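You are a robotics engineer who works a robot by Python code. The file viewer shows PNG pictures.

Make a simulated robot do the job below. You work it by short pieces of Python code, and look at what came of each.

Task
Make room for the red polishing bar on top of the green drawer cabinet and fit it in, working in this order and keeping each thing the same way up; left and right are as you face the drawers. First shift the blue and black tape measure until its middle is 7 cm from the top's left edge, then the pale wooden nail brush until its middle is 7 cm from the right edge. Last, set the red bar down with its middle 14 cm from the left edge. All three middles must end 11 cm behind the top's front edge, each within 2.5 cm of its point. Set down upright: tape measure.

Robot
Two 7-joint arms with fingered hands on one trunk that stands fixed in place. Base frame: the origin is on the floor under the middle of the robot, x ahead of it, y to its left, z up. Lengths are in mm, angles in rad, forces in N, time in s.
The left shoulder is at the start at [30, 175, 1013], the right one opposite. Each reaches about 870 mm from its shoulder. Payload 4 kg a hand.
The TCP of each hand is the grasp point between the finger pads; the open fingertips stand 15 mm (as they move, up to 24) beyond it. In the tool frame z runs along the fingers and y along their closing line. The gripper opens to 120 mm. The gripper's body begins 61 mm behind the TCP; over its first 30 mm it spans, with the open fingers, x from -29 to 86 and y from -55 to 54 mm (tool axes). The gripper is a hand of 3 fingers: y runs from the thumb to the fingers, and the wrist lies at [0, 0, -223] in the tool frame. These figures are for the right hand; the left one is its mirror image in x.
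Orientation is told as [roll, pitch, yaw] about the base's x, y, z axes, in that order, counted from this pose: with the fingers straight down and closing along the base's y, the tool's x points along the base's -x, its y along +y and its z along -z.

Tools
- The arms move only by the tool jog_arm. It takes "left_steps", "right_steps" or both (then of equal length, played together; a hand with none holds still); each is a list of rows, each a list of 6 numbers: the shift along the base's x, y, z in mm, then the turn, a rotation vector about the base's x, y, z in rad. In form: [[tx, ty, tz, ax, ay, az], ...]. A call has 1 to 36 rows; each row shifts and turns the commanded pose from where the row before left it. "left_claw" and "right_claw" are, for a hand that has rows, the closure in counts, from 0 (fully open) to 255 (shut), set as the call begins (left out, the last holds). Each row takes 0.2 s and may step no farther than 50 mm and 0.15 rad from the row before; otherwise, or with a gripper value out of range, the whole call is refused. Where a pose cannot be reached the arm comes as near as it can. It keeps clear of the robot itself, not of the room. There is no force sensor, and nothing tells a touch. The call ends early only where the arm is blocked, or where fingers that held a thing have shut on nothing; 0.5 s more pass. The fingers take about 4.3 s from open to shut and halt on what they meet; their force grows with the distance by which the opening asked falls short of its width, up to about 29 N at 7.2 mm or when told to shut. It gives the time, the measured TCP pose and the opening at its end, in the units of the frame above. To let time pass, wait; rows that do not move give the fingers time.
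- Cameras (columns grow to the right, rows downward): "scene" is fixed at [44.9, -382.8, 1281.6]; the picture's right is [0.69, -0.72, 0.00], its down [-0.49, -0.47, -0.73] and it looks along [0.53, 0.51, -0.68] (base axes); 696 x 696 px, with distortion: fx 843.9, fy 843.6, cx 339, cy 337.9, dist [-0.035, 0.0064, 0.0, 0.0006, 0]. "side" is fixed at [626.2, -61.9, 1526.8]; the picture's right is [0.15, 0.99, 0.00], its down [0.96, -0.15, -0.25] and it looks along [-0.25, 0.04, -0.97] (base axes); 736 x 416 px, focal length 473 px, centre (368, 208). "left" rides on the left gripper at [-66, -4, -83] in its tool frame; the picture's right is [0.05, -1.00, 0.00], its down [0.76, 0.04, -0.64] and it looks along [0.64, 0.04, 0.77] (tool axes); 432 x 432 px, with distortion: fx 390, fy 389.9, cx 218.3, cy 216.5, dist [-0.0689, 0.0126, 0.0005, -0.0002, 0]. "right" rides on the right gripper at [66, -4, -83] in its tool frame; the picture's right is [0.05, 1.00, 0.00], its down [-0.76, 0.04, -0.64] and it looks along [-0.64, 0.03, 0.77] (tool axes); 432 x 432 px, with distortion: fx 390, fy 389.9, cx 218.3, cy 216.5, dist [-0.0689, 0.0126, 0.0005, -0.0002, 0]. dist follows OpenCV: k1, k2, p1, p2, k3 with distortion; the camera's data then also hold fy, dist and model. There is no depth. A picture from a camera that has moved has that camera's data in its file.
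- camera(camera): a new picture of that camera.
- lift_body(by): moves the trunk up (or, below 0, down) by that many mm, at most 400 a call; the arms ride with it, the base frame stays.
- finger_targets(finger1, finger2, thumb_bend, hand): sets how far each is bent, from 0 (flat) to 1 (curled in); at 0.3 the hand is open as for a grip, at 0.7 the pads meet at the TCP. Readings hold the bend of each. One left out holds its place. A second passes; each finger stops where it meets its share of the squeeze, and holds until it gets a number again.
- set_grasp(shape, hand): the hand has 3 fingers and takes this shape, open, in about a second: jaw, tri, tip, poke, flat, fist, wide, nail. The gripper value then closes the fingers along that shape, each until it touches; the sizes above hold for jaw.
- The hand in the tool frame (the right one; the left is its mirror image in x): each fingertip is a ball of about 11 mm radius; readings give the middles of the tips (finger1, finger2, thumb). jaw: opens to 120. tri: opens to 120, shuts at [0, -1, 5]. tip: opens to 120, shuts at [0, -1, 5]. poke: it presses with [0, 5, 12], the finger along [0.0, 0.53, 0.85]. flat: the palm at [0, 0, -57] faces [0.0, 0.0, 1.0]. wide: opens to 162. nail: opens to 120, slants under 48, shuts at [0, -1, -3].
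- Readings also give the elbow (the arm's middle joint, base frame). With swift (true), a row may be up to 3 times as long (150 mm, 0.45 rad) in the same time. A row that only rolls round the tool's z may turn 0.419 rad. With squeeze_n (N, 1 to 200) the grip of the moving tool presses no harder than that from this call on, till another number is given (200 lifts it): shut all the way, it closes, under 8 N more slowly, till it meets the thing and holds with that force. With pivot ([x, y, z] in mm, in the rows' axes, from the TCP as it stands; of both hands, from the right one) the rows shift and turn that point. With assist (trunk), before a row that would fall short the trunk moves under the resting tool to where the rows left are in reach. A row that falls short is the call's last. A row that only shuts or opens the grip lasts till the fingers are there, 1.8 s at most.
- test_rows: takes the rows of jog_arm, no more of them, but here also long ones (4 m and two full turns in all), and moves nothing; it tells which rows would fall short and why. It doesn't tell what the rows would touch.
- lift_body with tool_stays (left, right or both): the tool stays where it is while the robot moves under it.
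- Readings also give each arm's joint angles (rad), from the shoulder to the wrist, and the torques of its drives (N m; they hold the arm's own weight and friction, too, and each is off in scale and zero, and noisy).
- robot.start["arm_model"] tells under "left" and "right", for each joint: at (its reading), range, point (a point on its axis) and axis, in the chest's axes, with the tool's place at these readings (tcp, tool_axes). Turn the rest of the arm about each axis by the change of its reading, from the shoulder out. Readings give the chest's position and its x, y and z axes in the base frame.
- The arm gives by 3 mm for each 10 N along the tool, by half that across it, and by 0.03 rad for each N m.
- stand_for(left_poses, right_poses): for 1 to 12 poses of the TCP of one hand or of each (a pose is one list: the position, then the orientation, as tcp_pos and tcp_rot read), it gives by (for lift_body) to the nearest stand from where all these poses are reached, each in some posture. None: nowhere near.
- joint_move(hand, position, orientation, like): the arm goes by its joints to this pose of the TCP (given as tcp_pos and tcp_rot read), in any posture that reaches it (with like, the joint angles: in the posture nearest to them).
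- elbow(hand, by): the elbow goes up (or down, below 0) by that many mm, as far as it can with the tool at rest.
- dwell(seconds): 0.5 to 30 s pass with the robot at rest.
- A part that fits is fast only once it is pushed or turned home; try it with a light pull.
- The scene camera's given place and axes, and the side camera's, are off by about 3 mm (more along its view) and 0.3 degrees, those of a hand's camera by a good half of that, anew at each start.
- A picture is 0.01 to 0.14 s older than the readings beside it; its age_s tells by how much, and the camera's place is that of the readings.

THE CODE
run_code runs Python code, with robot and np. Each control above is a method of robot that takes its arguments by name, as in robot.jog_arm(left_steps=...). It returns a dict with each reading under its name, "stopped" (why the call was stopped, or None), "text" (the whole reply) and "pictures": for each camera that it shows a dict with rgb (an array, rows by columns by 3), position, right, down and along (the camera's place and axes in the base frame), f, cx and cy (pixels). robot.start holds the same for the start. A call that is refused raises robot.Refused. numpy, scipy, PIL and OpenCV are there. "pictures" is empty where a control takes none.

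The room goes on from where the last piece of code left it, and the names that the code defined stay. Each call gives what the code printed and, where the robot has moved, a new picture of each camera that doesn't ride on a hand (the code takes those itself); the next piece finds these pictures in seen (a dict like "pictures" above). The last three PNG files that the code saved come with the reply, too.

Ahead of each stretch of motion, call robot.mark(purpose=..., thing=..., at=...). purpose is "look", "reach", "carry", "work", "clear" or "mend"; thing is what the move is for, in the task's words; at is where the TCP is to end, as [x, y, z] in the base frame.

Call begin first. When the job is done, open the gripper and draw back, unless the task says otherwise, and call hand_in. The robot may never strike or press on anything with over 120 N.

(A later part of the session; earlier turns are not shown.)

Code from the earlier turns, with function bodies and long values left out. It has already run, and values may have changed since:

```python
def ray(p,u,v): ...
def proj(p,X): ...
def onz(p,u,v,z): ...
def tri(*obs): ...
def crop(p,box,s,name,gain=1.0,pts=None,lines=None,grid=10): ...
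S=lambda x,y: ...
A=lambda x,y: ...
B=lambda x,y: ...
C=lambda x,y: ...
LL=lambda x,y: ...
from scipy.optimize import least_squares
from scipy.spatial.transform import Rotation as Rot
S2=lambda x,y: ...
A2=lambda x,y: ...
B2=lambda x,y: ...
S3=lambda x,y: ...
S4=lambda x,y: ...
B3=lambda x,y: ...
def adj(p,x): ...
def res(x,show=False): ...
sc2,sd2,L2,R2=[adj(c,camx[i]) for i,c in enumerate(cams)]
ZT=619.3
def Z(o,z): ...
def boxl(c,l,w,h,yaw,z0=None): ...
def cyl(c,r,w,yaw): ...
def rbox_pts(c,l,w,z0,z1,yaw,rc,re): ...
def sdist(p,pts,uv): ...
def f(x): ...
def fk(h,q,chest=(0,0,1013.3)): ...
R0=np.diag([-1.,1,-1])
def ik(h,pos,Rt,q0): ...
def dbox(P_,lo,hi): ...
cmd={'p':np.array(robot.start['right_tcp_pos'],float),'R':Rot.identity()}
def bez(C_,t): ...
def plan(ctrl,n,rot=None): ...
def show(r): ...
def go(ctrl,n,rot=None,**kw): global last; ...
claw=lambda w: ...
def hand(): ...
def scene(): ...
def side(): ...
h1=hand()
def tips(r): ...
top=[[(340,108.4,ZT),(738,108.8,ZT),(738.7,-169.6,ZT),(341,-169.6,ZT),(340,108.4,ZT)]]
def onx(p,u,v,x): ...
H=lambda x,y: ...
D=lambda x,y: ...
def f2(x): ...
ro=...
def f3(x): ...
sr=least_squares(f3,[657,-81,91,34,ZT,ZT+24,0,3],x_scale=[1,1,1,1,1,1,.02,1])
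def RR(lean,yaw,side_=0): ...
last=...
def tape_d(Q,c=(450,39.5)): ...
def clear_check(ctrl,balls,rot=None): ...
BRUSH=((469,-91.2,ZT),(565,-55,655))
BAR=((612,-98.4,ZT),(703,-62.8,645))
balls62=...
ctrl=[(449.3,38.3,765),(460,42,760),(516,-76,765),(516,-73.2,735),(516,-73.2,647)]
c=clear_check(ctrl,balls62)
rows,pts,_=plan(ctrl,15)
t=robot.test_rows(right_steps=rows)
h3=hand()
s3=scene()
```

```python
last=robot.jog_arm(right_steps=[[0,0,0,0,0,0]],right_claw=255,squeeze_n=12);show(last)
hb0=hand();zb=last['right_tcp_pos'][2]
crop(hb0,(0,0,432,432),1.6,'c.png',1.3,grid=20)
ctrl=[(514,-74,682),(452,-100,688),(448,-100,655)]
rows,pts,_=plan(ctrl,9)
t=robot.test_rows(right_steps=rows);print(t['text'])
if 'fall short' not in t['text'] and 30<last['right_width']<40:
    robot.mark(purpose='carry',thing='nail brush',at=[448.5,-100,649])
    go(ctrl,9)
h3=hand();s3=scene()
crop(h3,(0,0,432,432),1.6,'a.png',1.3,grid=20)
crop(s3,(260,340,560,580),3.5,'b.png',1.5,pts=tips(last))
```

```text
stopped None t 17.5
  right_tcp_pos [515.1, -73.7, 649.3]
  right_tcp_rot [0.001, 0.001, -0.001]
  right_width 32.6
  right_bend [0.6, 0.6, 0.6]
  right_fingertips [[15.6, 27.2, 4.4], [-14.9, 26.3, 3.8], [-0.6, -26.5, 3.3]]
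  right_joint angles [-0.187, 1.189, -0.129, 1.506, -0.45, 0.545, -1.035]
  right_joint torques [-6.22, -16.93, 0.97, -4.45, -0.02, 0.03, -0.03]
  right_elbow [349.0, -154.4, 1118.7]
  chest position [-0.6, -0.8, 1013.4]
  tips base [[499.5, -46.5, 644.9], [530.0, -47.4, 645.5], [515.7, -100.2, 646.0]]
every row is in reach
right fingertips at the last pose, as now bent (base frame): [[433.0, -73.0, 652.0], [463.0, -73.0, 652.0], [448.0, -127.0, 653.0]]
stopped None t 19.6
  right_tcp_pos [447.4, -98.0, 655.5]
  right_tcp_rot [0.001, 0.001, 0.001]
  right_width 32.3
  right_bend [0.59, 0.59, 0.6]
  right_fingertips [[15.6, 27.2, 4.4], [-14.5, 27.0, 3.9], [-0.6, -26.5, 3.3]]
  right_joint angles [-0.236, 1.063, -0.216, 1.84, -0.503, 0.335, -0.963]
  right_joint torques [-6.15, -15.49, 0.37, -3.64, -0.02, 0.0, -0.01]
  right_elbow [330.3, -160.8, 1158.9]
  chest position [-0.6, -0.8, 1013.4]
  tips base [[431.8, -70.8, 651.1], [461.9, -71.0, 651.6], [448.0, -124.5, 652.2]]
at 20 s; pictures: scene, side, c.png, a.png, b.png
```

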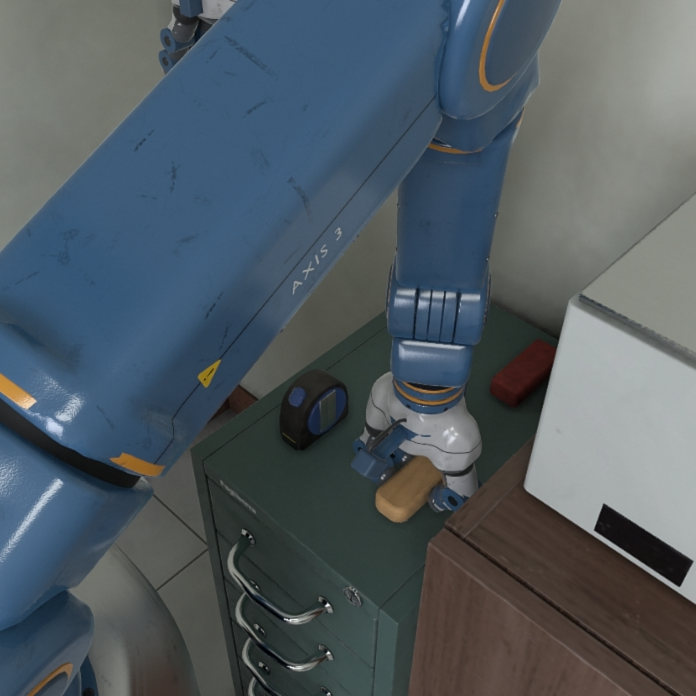

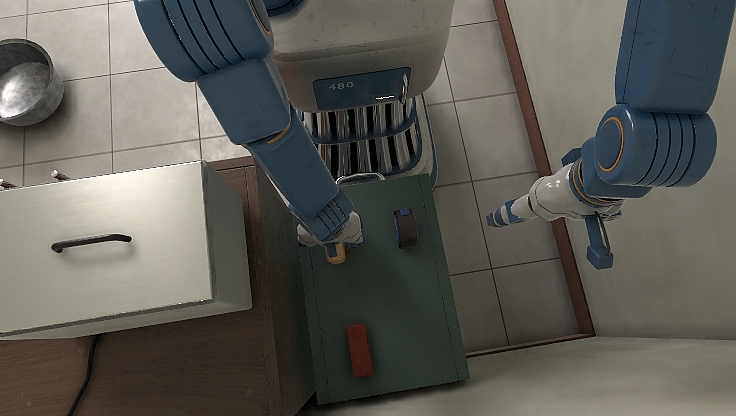

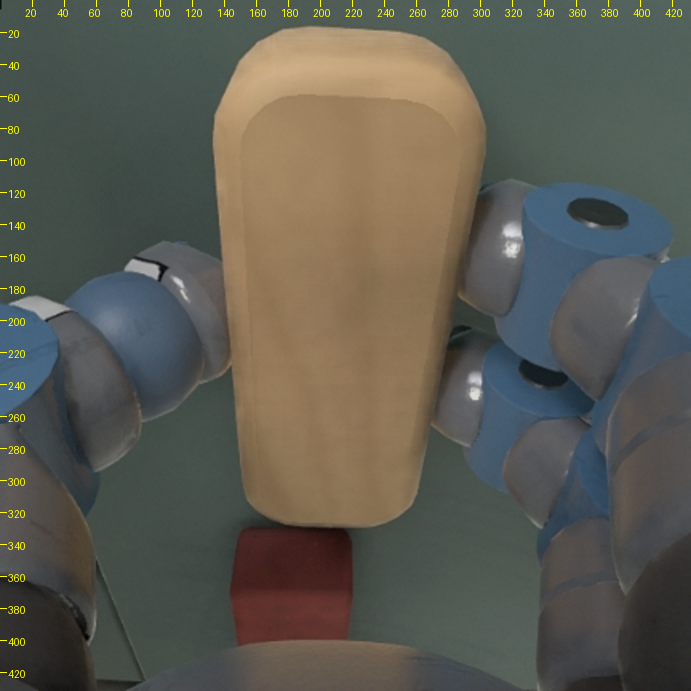

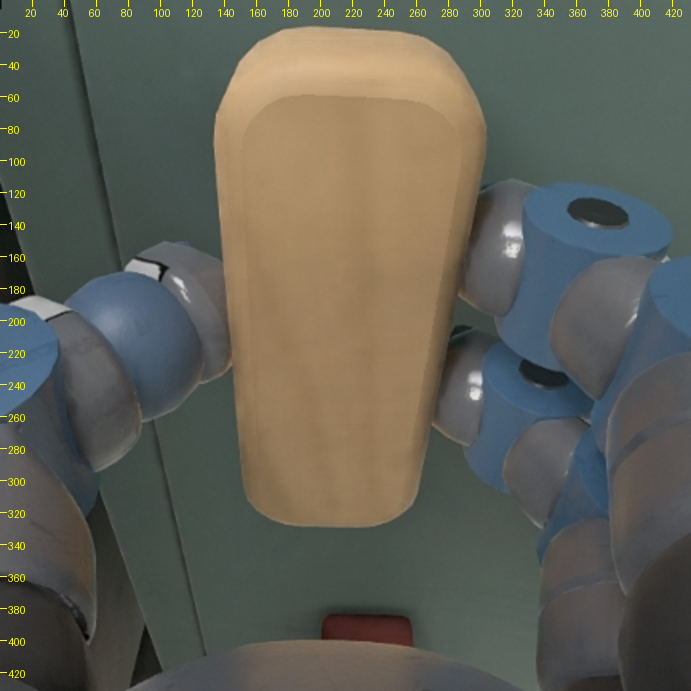

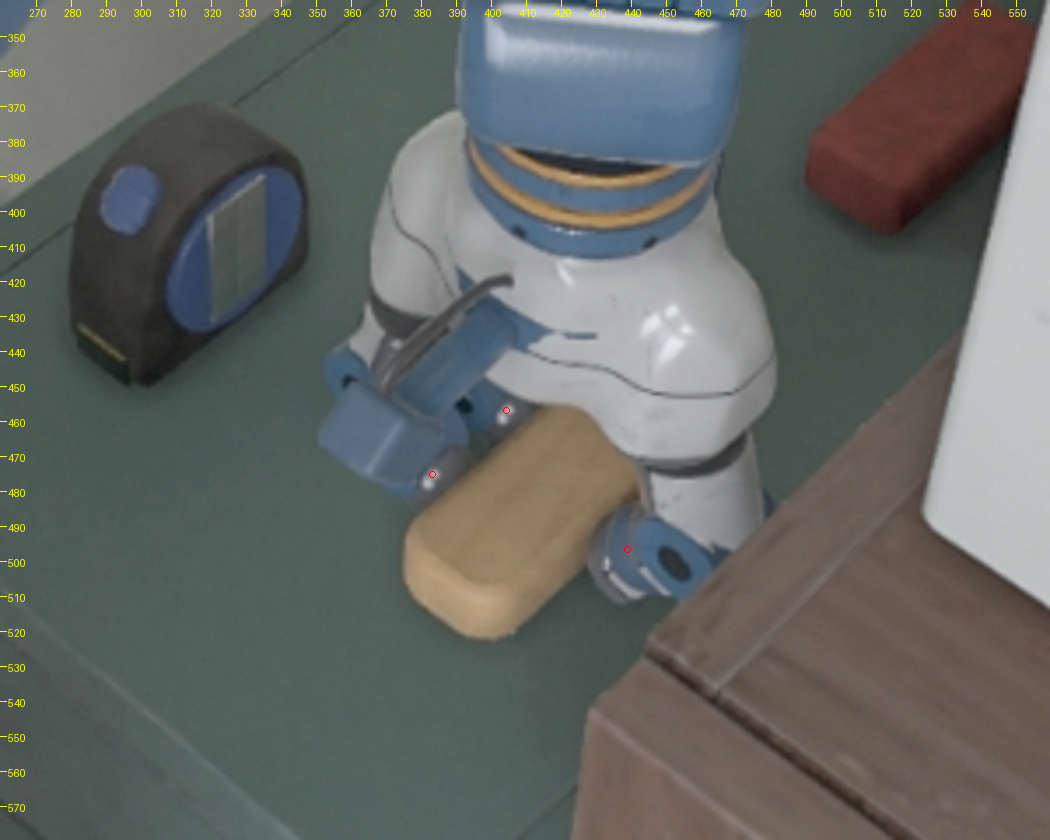

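```python
go([(448.8,-101.3,647.0)],3)
if last['stopped'] is None and last['right_tcp_pos'][2]<650.3:
    robot.mark(purpose='clear',thing='nail brush',at=[448.5,-100,649])
    last=robot.jog_arm(right_steps=[[0,0,0,0,0,0]],right_claw=claw(58));show(last)
h3=hand();s3=scene()
crop(h3,(0,0,432,432),1.6,'a.png',1.3,grid=20)
crop(s3,(260,240,580,580),3.2,'b.png',1.5,pts=tips(last))
crop(sd2,(440,300,640,416),5,'c.png',1.8)
```

```text
stopped None t 20.6
  right_tcp_pos [449.8, -100.1, 647.2]
  right_tcp_rot [0.001, 0.001, -0.001]
  right_width 32.3
  right_bend [0.59, 0.59, 0.6]
  right_fingertips [[15.6, 27.2, 4.4], [-14.5, 27.0, 3.9], [-0.6, -26.5, 3.3]]
  right_joint angles [-0.227, 1.084, -0.216, 1.824, -0.504, 0.326, -0.965]
  right_joint torques [-5.62, -15.8, 0.59, -3.22, -0.04, -0.02, -0.06]
  right_elbow [333.0, -162.2, 1154.8]
  chest position [-0.7, -0.8, 1013.4]
  tips base [[434.2, -72.9, 642.8], [464.3, -73.1, 643.3], [450.4, -126.6, 643.9]]
stopped None t 22.1
  right_tcp_pos [449.8, -100.0, 647.2]
  right_tcp_rot [0.001, -0.001, 0.001]
  right_width 56.4
  right_bend [0.51, 0.51, 0.51]
  right_fingertips [[15.6, 39.1, 5.6], [-15.4, 39.0, 5.2], [0.7, -40.2, 3.4]]
  right_joint angles [-0.227, 1.084, -0.216, 1.824, -0.504, 0.326, -0.965]
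  right_joint torques [-5.75, -15.28, 0.72, -3.24, 0.01, 0.04, -0.07]
  right_elbow [333.0, -162.2, 1154.8]
  chest position [-0.6, -0.8, 1013.4]
  tips base [[434.2, -60.9, 641.6], [465.2, -61.0, 642.1], [449.1, -140.2, 643.8]]
at 22 s; pictures: scene, side, a.png, b.png, c.png
```

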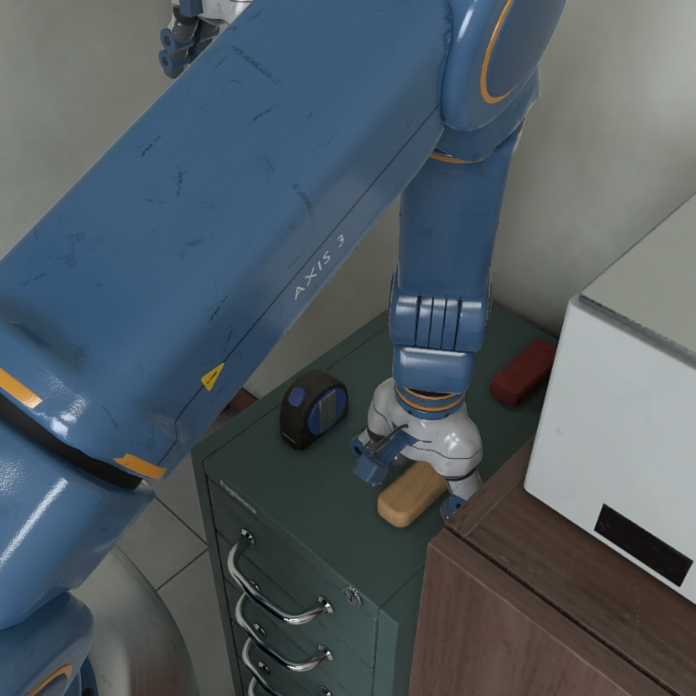

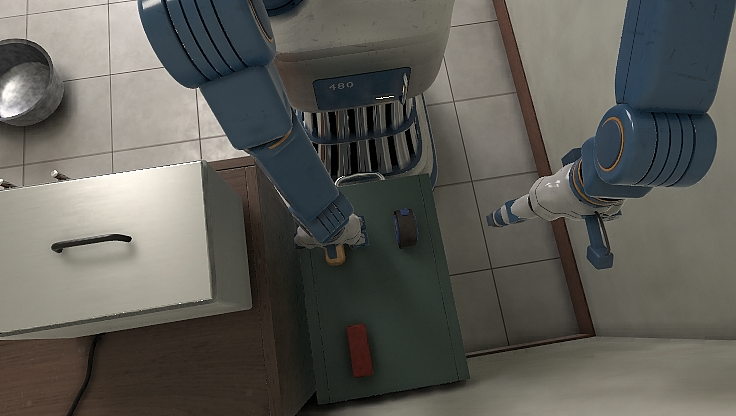

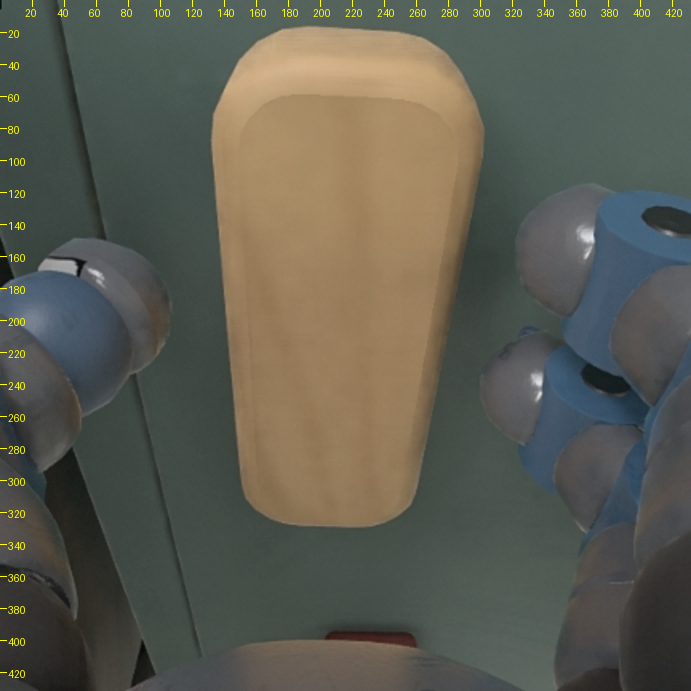

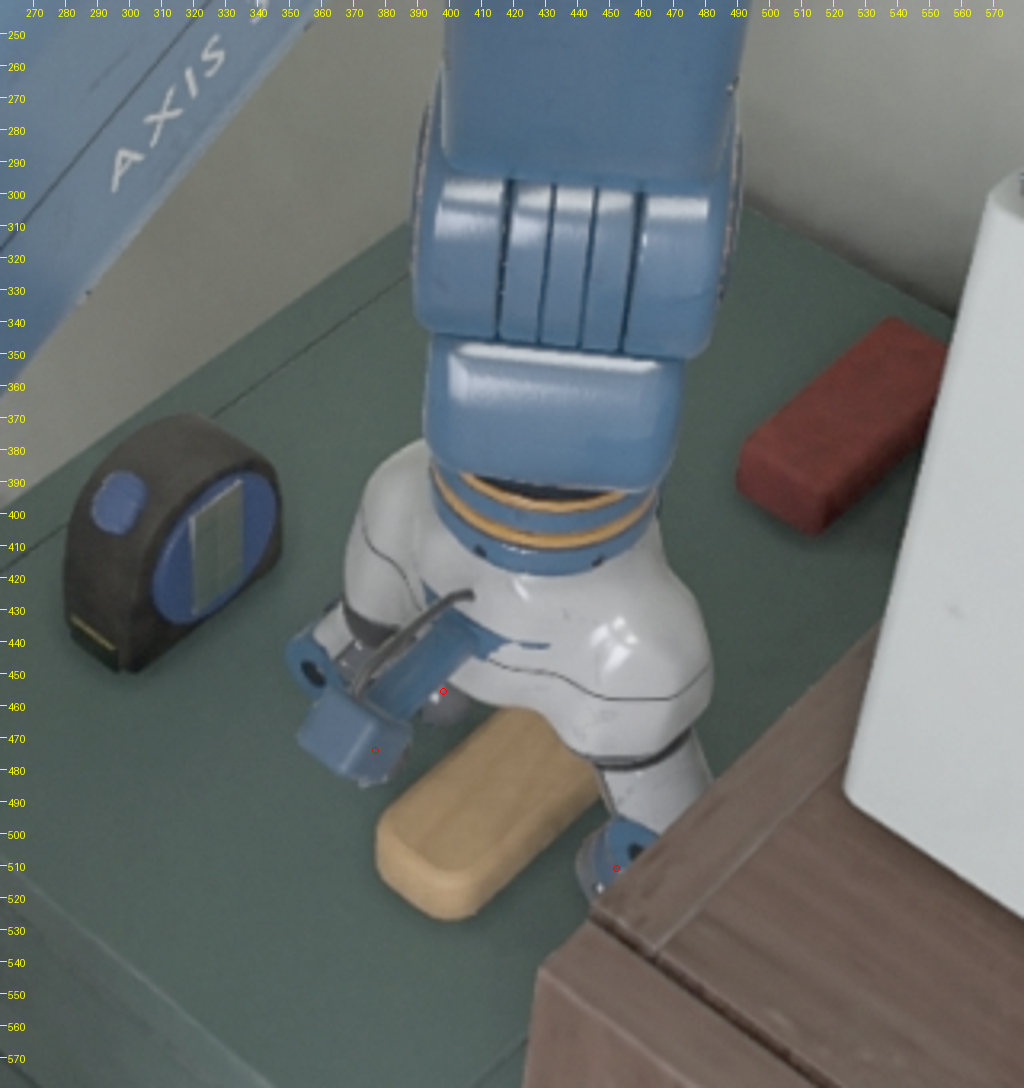

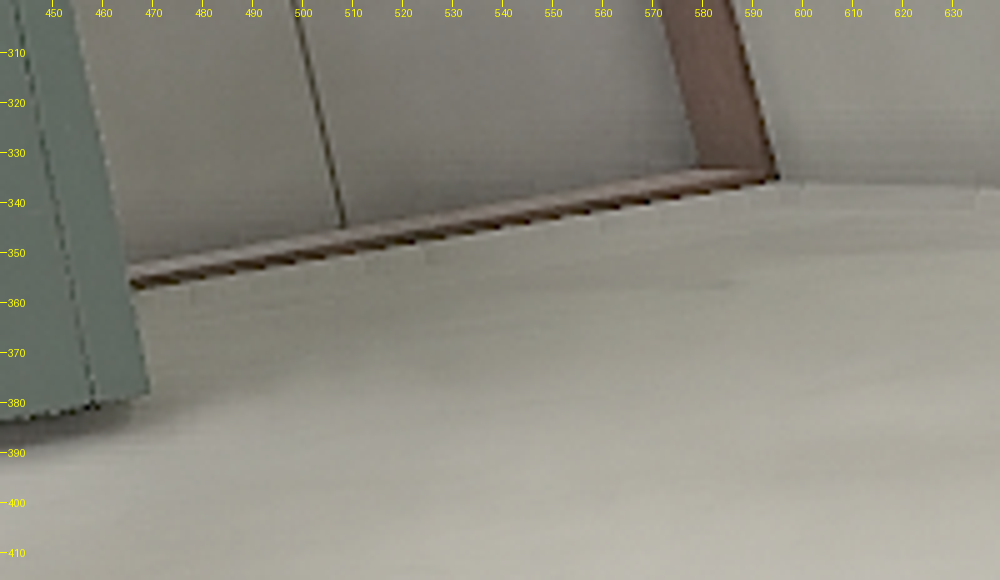

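```python
BRUSH=((404,-118,ZT),(500,-81,655))
Rb=RR(0.03,-np.pi/2);rotb=Rb.as_euler('xyz')
# elbow clearance with the trunk 70 lower
q=np.array(last['right_joint angles'])
for pos,dz in[((550,-85,735),0),((656,-80.5,735),0),((656,-80.5,638),70),((600,-60,690),70),((520,-35,690),70),((450,-31,638),70)]:
    q=ik('right',np.array(pos,float)+[0,0,dz],Rb.as_matrix()@R0,q);pts,t_,_=fk('right',q);pts=pts-[0,0,dz]
    seg=np.concatenate([np.linspace(pts[1],pts[3],10),np.linspace(pts[3],pts[4],10),np.linspace(pts[4],pts[5],20)])
    print(pos,q.round(2),pts[3].round(0),dbox(seg,(394,-600,800),(567,-227,985)).round(0))
balls56=[(15,39,5,12),(-15,39,5,12),(0,-40.5,3,13),(15,50,-5,14),(-15,50,-5,14),(15,58,-28,16),(-15,58,-28,16),(0,-58,-32,19)]
ctrl=[(448.8,-101,725),(480,-90,738),(600,-80.5,738),(656,-80.5,735)]
c=clear_check(ctrl,balls56,rotb)
rows,pts,_=plan(ctrl,18,rotb);print(np.abs(np.array(rows)).max(0))
t=robot.test_rows(right_steps=rows);print(t['text'])
if 'fall short' not in t['text'] and min(c)>5:
    robot.mark(purpose='reach',thing='red polishing bar',at=[657,-80.5,639])
    go(ctrl,18,rotb,right_claw=claw(107))
h4=hand();s4=scene()
barl=boxl((657.3,-80.6),91,35.6,25.8,0)
crop(h4,(0,0,432,432),2.2,'a.png',1.3,grid=20,lines=barl+[top[0][1:3]],pts=tips(last))
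crop(s4,(420,180,660,440),4,'b.png',1.5,pts=tips(last))
```

```text
(550, -85, 735) [-0.43  1.1  -0.48  1.46  0.11  0.67  0.1 ] [ 319. -110. 1169.] 139.0
(656, -80.5, 735) [-0.25  1.43 -0.46  0.65  0.12  1.11  0.11] [ 357. -117. 1052.] 131.0
(656, -80.5, 638) [-0.23  1.49 -0.46  0.61  0.12  1.1   0.11] [ 359. -118.  961.] 113.0
(600, -60, 690) [-0.41  1.19 -0.47  1.15  0.11  0.89  0.14] [ 330. -100. 1070.] 152.0
(520, -35, 690) [-0.57  1.05 -0.49  1.57  0.12  0.66  0.2 ] [ 294.  -82. 1126.] 178.0
(450, -31, 638) [-0.61  1.06 -0.46  1.84  0.15  0.39  0.21] [ 289.  -68. 1126.] 184.0
clear tape/brush/bar [np.float64(45.3), np.float64(5.5), np.float64(72.8)]
[2.24060303e+01 2.84999790e+00 1.52279531e+01 2.04573057e-03
 2.04573057e-03 1.36371809e-01]
every row is in reach
right fingertips at the last pose, as now bent (base frame): [[695.0, -65.0, 732.0], [695.0, -95.0, 732.0], [617.0, -80.0, 731.0]]
stopped None t 26.0
  right_tcp_pos [655.7, -78.6, 736.4]
  right_tcp_rot [0.025, 0.0, -1.573]
  right_width 105.7
  right_bend [0.35, 0.35, 0.35]
  right_fingertips [[14.9, 64.2, 5.4], [-14.1, 63.2, 4.9], [-0.7, -65.5, 2.4]]
  right_joint angles [-0.239, 1.414, -0.405, 0.66, 0.058, 1.115, 0.136]
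  right_joint torques [-7.33, -20.11, -0.83, -6.01, -0.02, -0.13, -0.05]
  right_elbow [355.9, -121.3, 1057.5]
  chest position [-0.5, -0.7, 1013.4]
  tips base [[720.0, -63.8, 732.6], [719.0, -92.8, 733.1], [590.3, -79.2, 732.4]]
at 26 s; pictures: scene, side, a.png, b.png
```

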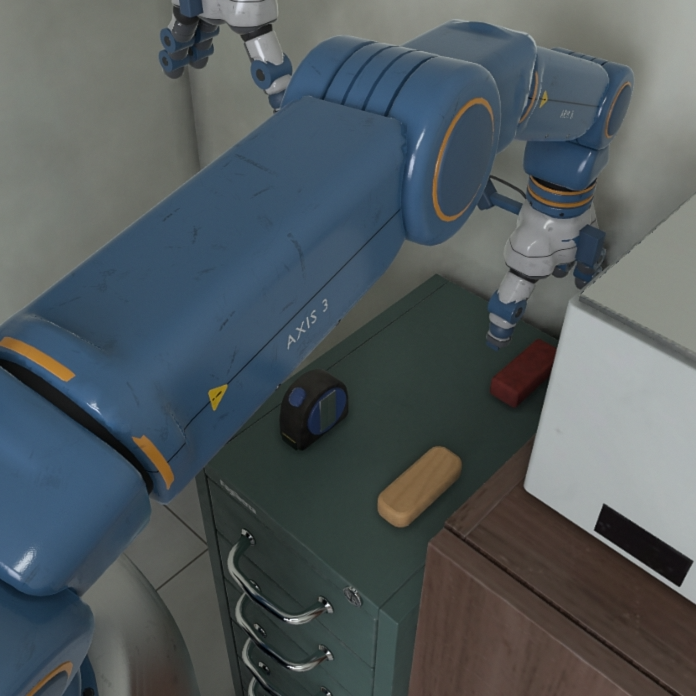

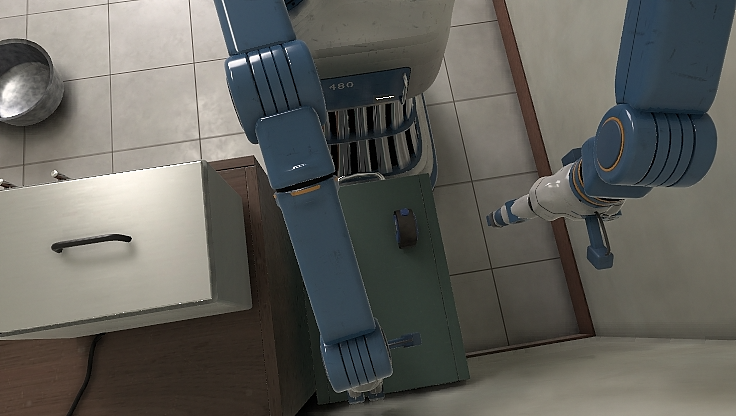

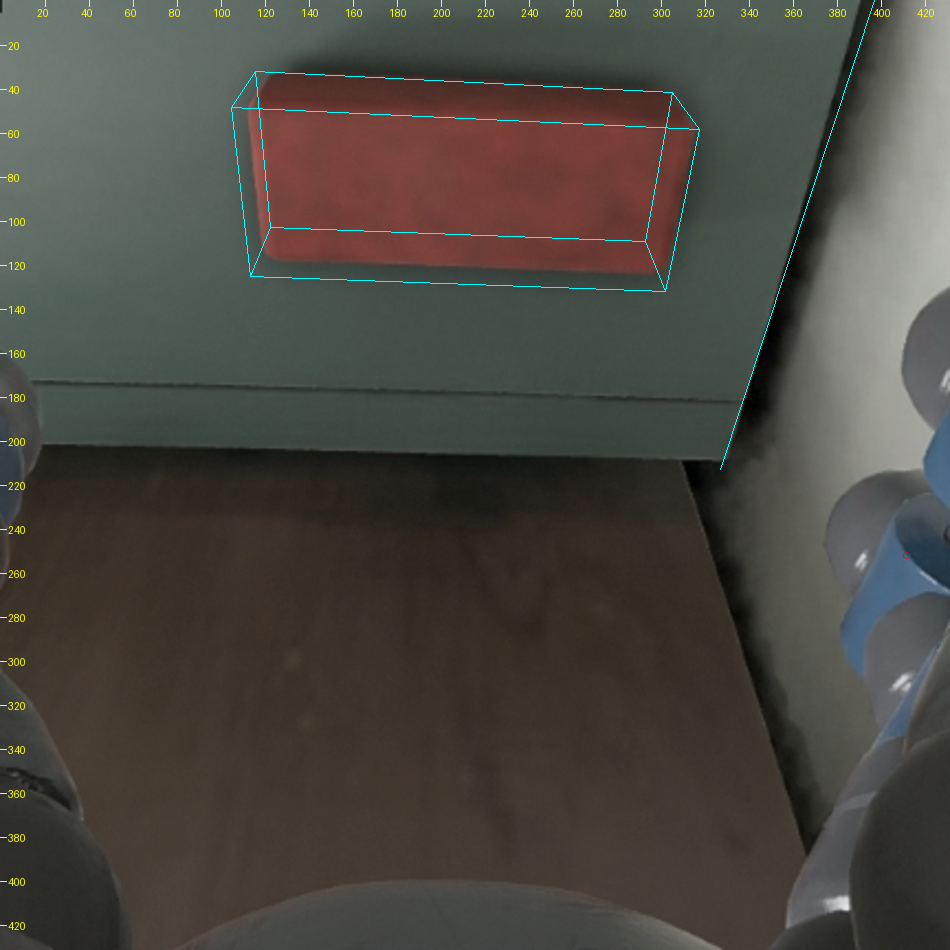

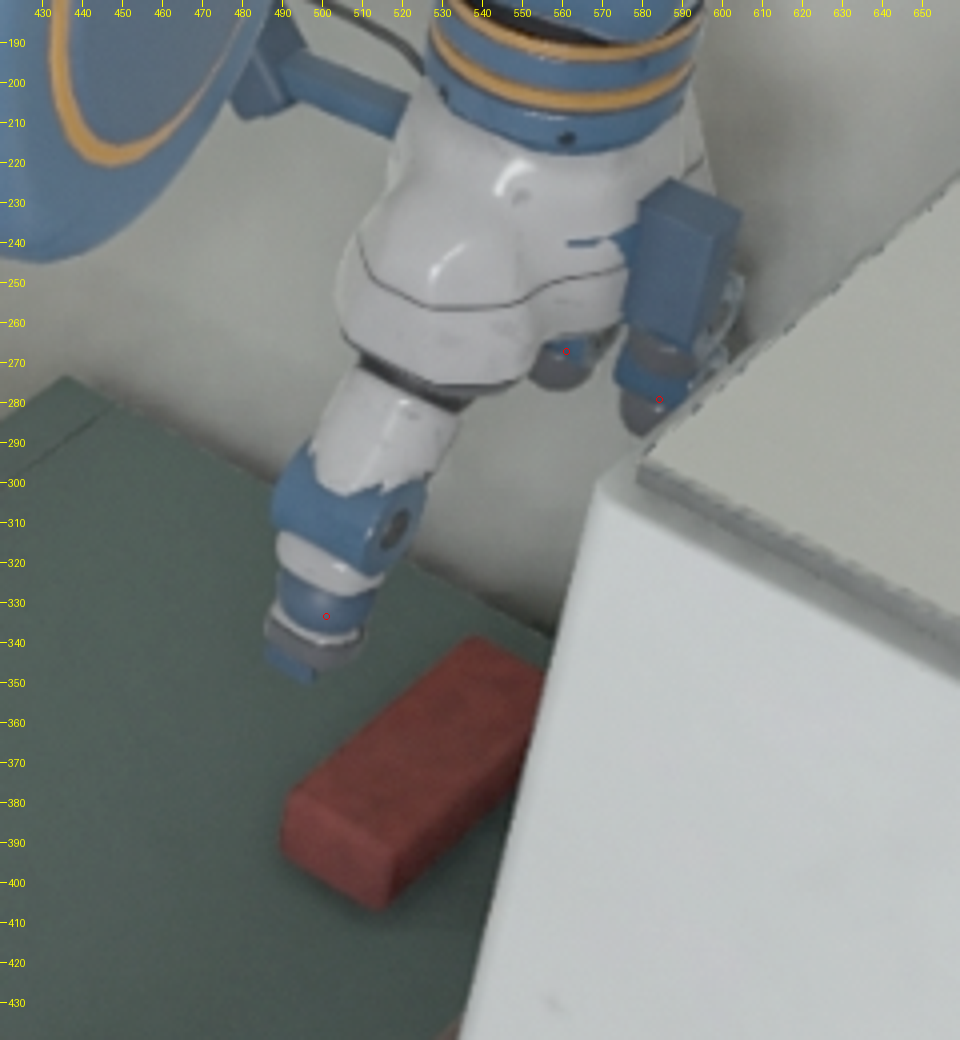

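```python
robot.mark(purpose='reach',thing='red polishing bar',at=[657.5,-80,638])
last=robot.lift_body(by=-68);show(last);print(last['text'][:200])
cmd['p']=cmd['p']+[0,0,-68]
h5=hand();s5=scene()
crop(h5,(0,0,432,432),2.4,'a.png',1.5,grid=20,lines=barl+[top[0][1:4]],pts=tips(last))
crop(s5,(440,240,640,440),5,'b.png',1.5,pts=tips(last))
```

```text
stopped None t 27.4
  right_tcp_pos [654.8, -79.0, 669.4]
  right_tcp_rot [0.026, 0.002, -1.57]
  right_width 105.7
  right_bend [0.35, 0.35, 0.35]
  right_fingertips [[14.9, 64.2, 5.4], [-14.1, 63.2, 4.9], [-0.7, -65.5, 2.4]]
  right_joint angles [-0.251, 1.417, -0.449, 0.661, 0.106, 1.115, 0.119]
  right_joint torques [-6.85, -19.56, -0.72, -6.61, -0.02, -0.1, -0.07]
  right_elbow [358.0, -115.5, 986.7]
  chest position [-0.4, -0.1, 945.1]
  tips base [[719.1, -64.0, 665.7], [718.1, -93.0, 666.1], [589.4, -79.7, 665.3]]
time: 27.4
left_tcp_pos: [513.0, 202.3, 859.2]
left_tcp_rot: [0.002, -0.001, -0.003]
left_width: 119.8
left_shape: jaw
left_bend: [0.3, 0.3, 0.3]
left_fingertips: [[-15.5, 71.0, 5.1], [15.0, 70.3, 4.7
at 27 s; pictures: scene, side, a.png, b.png
```

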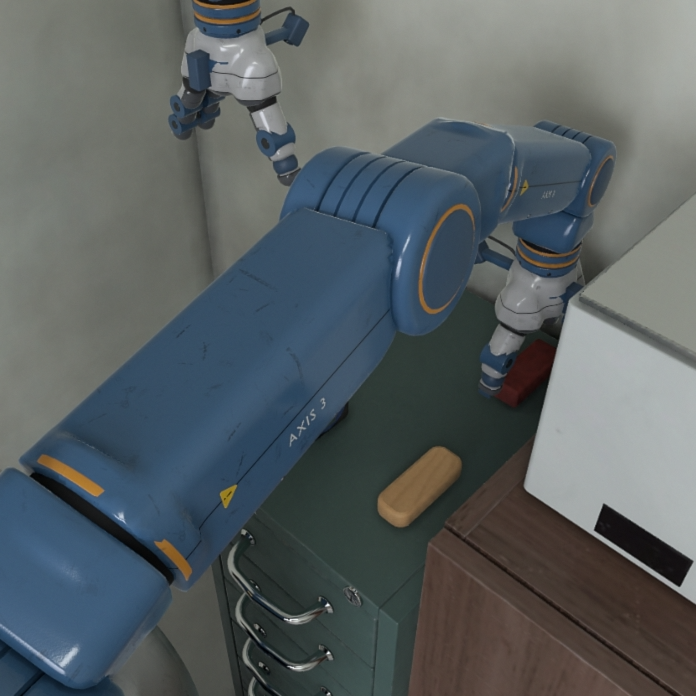

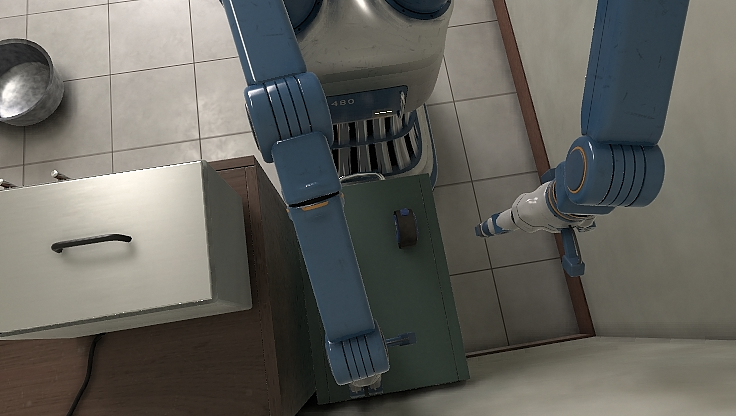

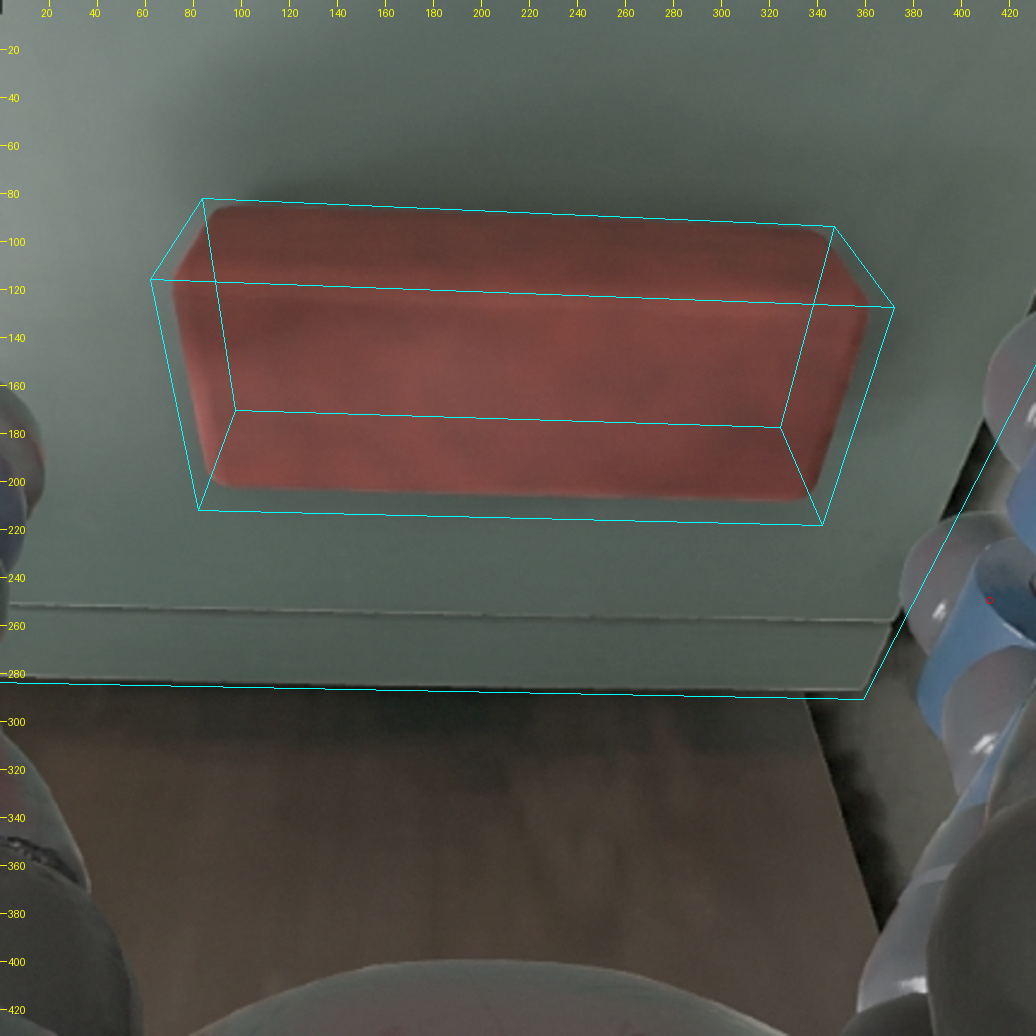

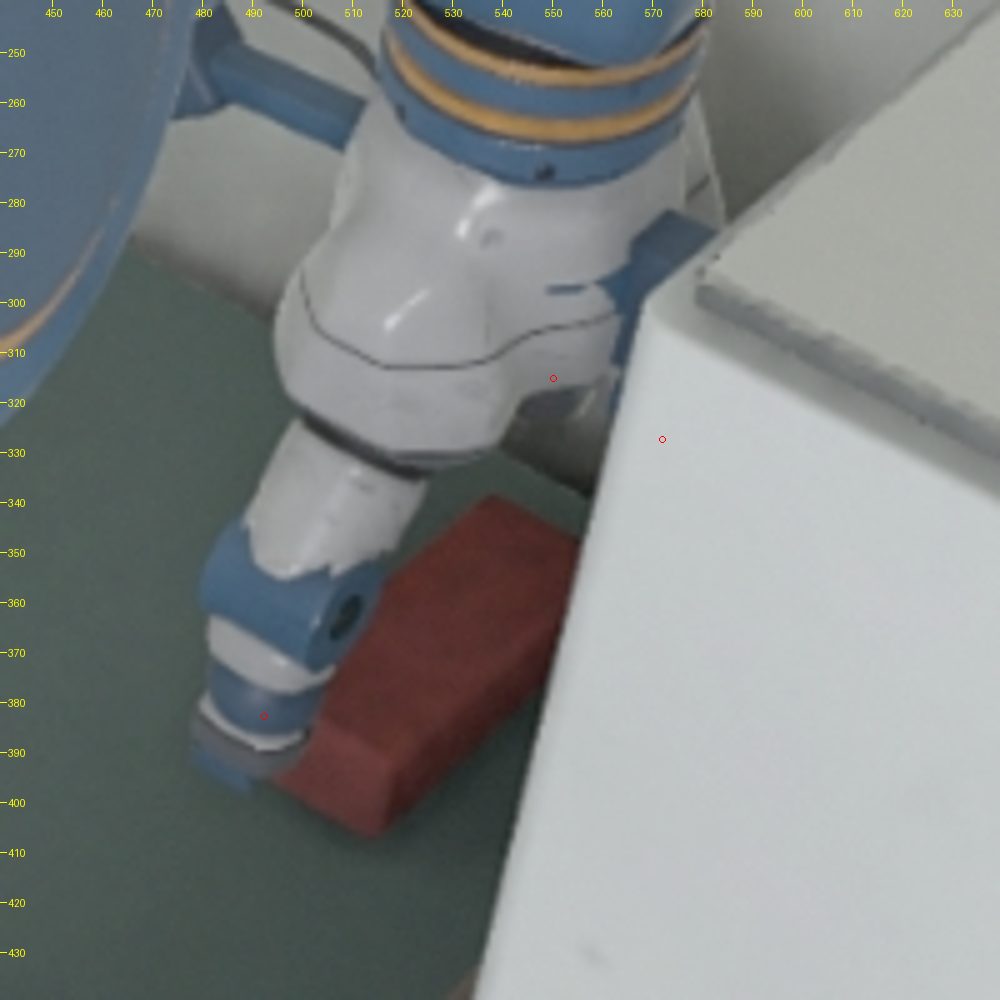

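```python
H22=lambda x,y:(x/2.2-0.5,y/2.2-0.5)
ro2=ro+[(h5,[H(*q) for q in[(260,206),(780,227),(215,210),(190,247),(173,285),(190,390),(210,478),(250,487),(780,500),(815,490),(845,390),(867,308),(845,262),(822,234)]]),
        (h4,[H22(*q) for q in[(300,75),(650,93),(248,112),(263,245),(300,262),(640,274),(665,255),(686,135)]])]
def f4(x):
    pts=rbox_pts(x[:2],x[2],x[3],x[4],x[5],x[6],x[7],x[7])
    return np.r_[np.concatenate([sdist(p,pts,uv)*(0.3 if any(p is k for k in(h1,h4,h5)) else 1) for p,uv in ro2]),(x[7]-3)*0.5]
sr=least_squares(f4,sr.x,x_scale=[1,1,1,1,1,1,.02,1]);print('red',sr.x.round(2),np.abs(sr.fun).max())
# table height from the cabinet's far right corner, seen from the hand at several places
print(tri((h5,*H(862,688)),(h4,*H22(723,460)),(h1,*H(63,741)),(sd2,*S(273,1019)[1:])))
print(tri((h5,*H(893,621)),(h4,*H22(741,401)),(h1,*H(122,742)),(sd2,*S(320,1012)[1:])))
crop(s5,(440,240,640,440),5,'b.png',1.5,pts=tips(last),lines=boxl(sr.x[:2],sr.x[2],sr.x[3],sr.x[5]-sr.x[4],sr.x[6],sr.x[4]))
```

```text
red [657.57 -80.17  89.97  35.32 618.42 644.05   0.     4.36] 1.0543720408410202
(array([ 739.4, -168.9,  616.6]), [0.3, 0.7, 0.5, 0.8])
(array([ 739.9, -148.1,  615.8]), [0.2, 1.0, 0.6, 0.5])
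at 27 s; pictures: b.png
```

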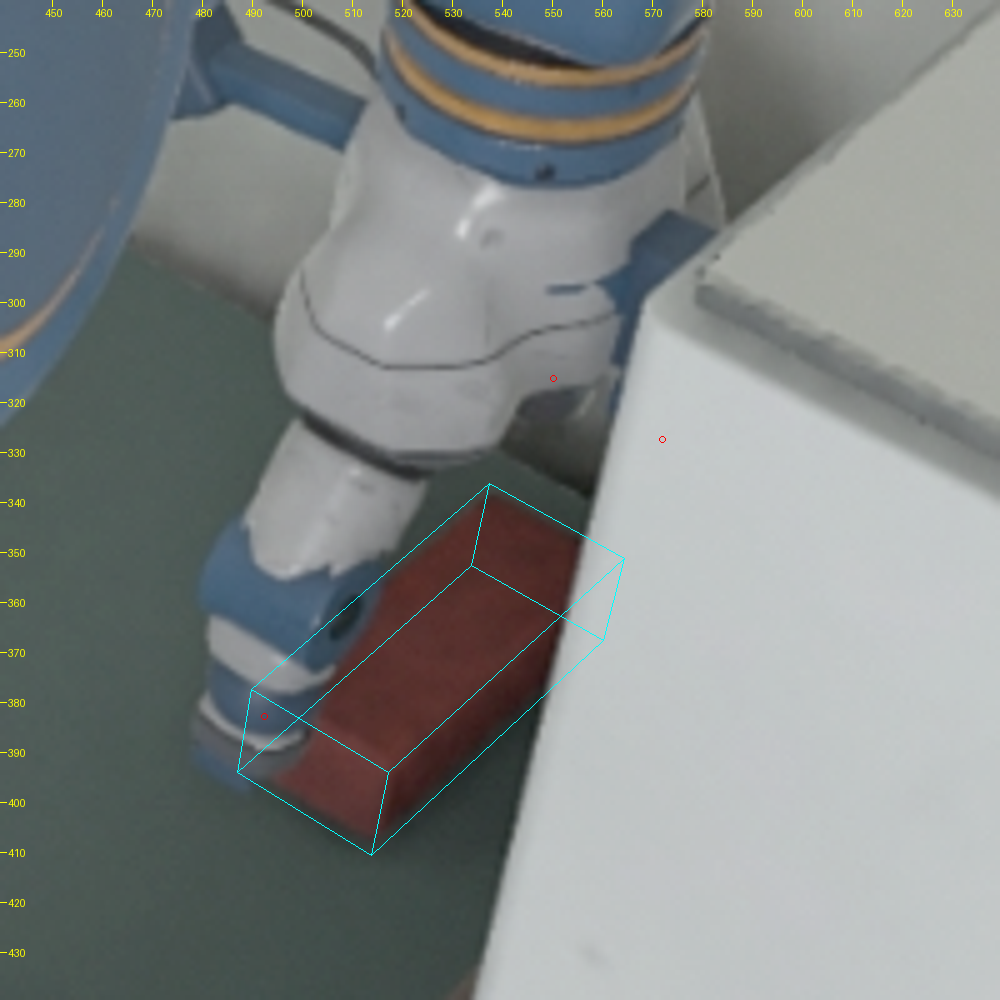

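```python
ctrl=[(657.6,-81.3,655),(657.6,-81.3,635.8)]
rows,pts,_=plan(ctrl,5)
t=robot.test_rows(right_steps=rows);print(t['text'])
if 'fall short' not in t['text']:
    go(ctrl,5)
barl=boxl(sr.x[:2],sr.x[2],sr.x[3],sr.x[5]-sr.x[4],sr.x[6],sr.x[4])
h6=hand();s6=scene()
crop(h6,(0,0,432,432),2.2,'a.png',1.5,grid=20,lines=barl,pts=tips(last))
crop(s6,(440,260,640,460),5,'b.png',1.5,pts=tips(last))
```

```text
every row is in reach
right fingertips at the last pose, as now bent (base frame): [[721.0, -65.0, 633.0], [720.0, -95.0, 633.0], [591.0, -80.0, 631.0]]
stopped None t 28.7
  right_tcp_pos [655.9, -80.2, 636.6]
  right_tcp_rot [0.025, 0.002, -1.571]
  right_width 105.7
  right_bend [0.35, 0.35, 0.35]
  right_fingertips [[14.9, 64.2, 5.4], [-14.1, 63.2, 4.9], [-0.7, -65.5, 2.4]]
  right_joint angles [-0.215, 1.501, -0.443, 0.578, 0.105, 1.11, 0.122]
  right_joint torques [-7.27, -20.1, -0.33, -6.48, 0.0, 0.07, -0.04]
  right_elbow [361.8, -120.6, 956.4]
  chest position [-0.2, -0.1, 945.0]
  tips base [[720.2, -65.3, 632.8], [719.2, -94.3, 633.3], [590.5, -80.9, 632.6]]
at 29 s; pictures: scene, side, a.png, b.png
```

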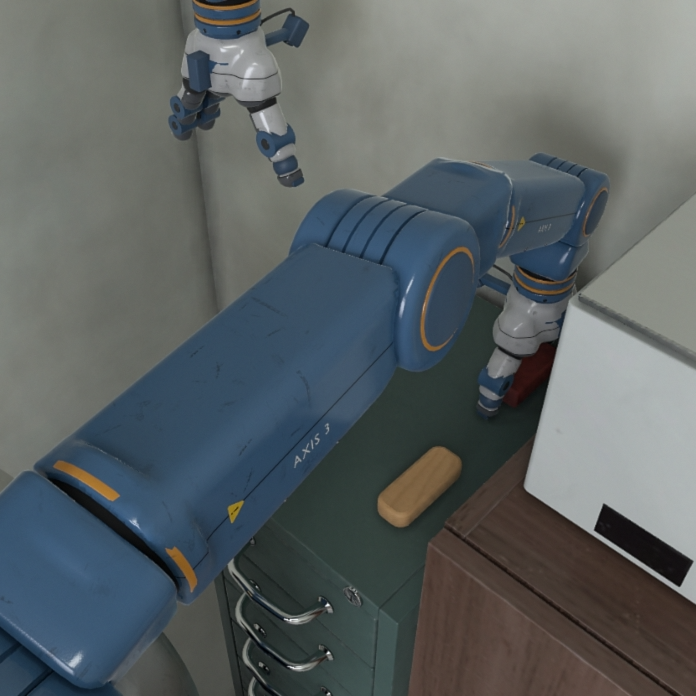

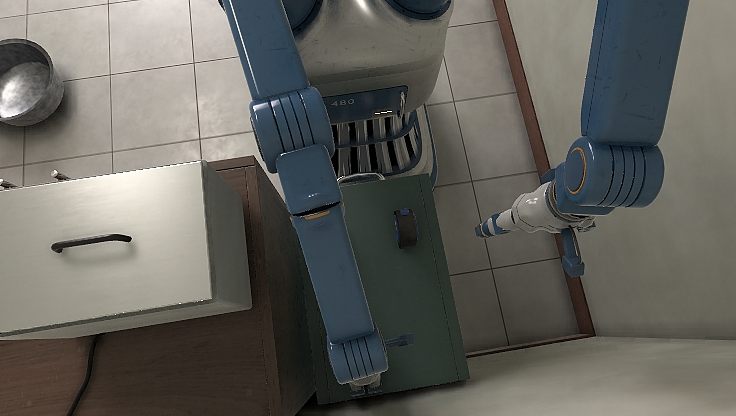

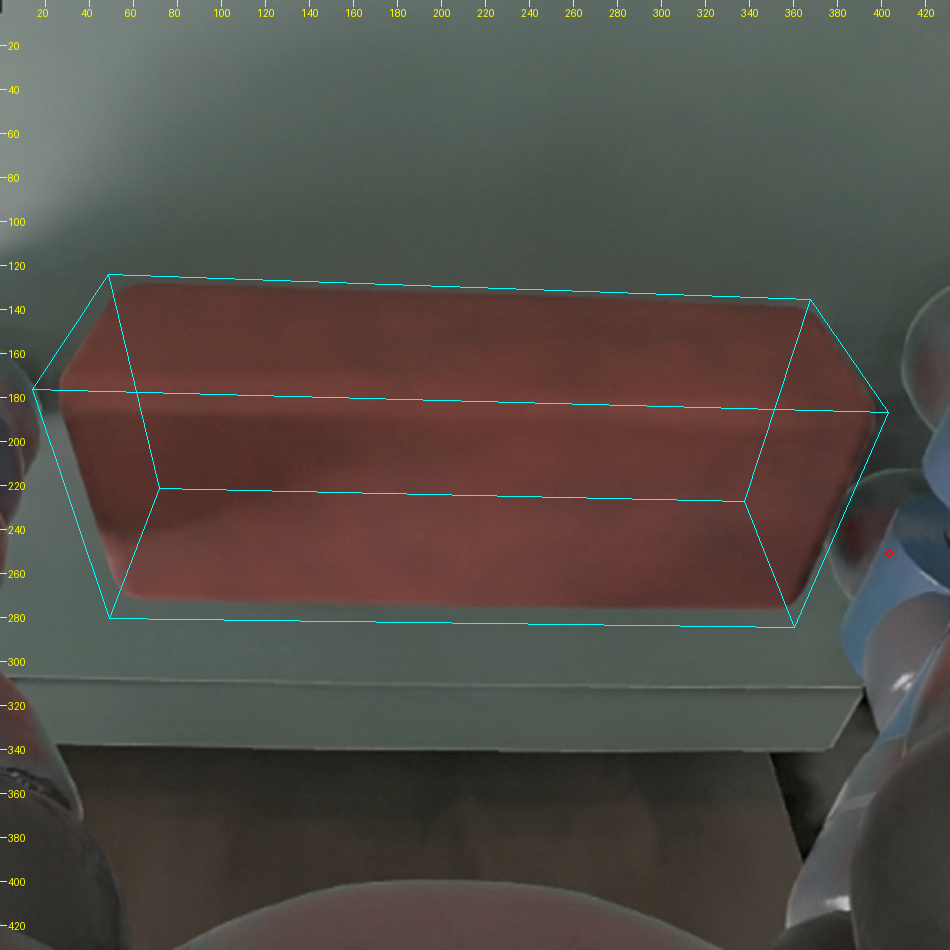

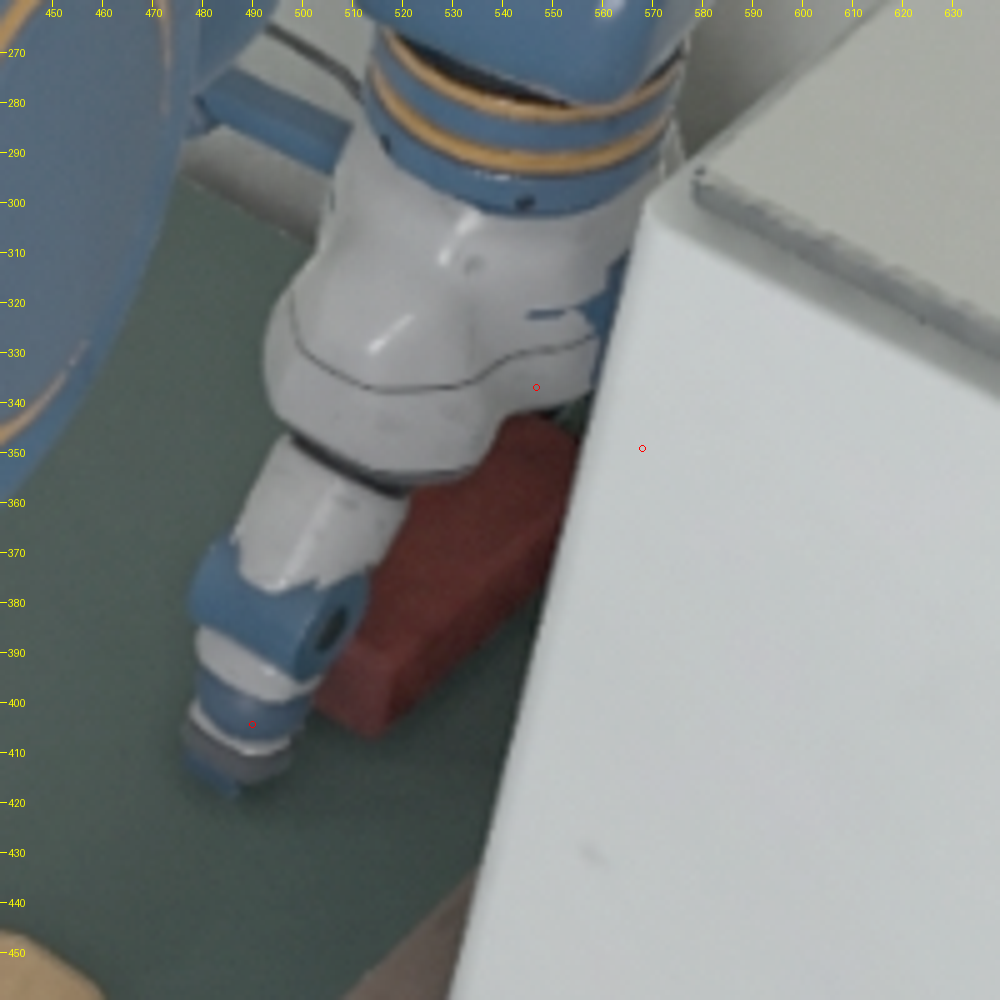

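```python
last=robot.jog_arm(right_steps=[[0,0,0,0,0,0]],right_claw=255,squeeze_n=12);show(last)
zr=last['right_tcp_pos'][2]
h7=hand();s7=scene()
crop(h7,(0,0,432,432),2.2,'a.png',1.5,grid=20,lines=barl,pts=tips(last))
crop(s7,(440,260,640,460),4,'b.png',1.5,pts=tips(last))
```

```text
stopped None t 30.1
  right_tcp_pos [656.5, -79.6, 637.0]
  right_tcp_rot [0.023, 0.002, -1.571]
  right_width 86.2
  right_bend [0.42, 0.42, 0.41]
  right_fingertips [[15.0, 53.0, 5.6], [-14.9, 53.2, 5.2], [0.1, -55.1, 2.7]]
  right_joint angles [-0.215, 1.501, -0.443, 0.576, 0.105, 1.114, 0.122]
  right_joint torques [-7.32, -19.43, -0.97, -6.54, -0.03, -0.17, -0.07]
  right_elbow [361.8, -120.6, 956.4]
  chest position [-0.4, -0.1, 945.0]
  tips base [[709.6, -64.6, 632.7], [709.8, -94.5, 633.0], [601.5, -79.5, 633.0]]
at 30 s; pictures: scene, side, a.png, b.png
```

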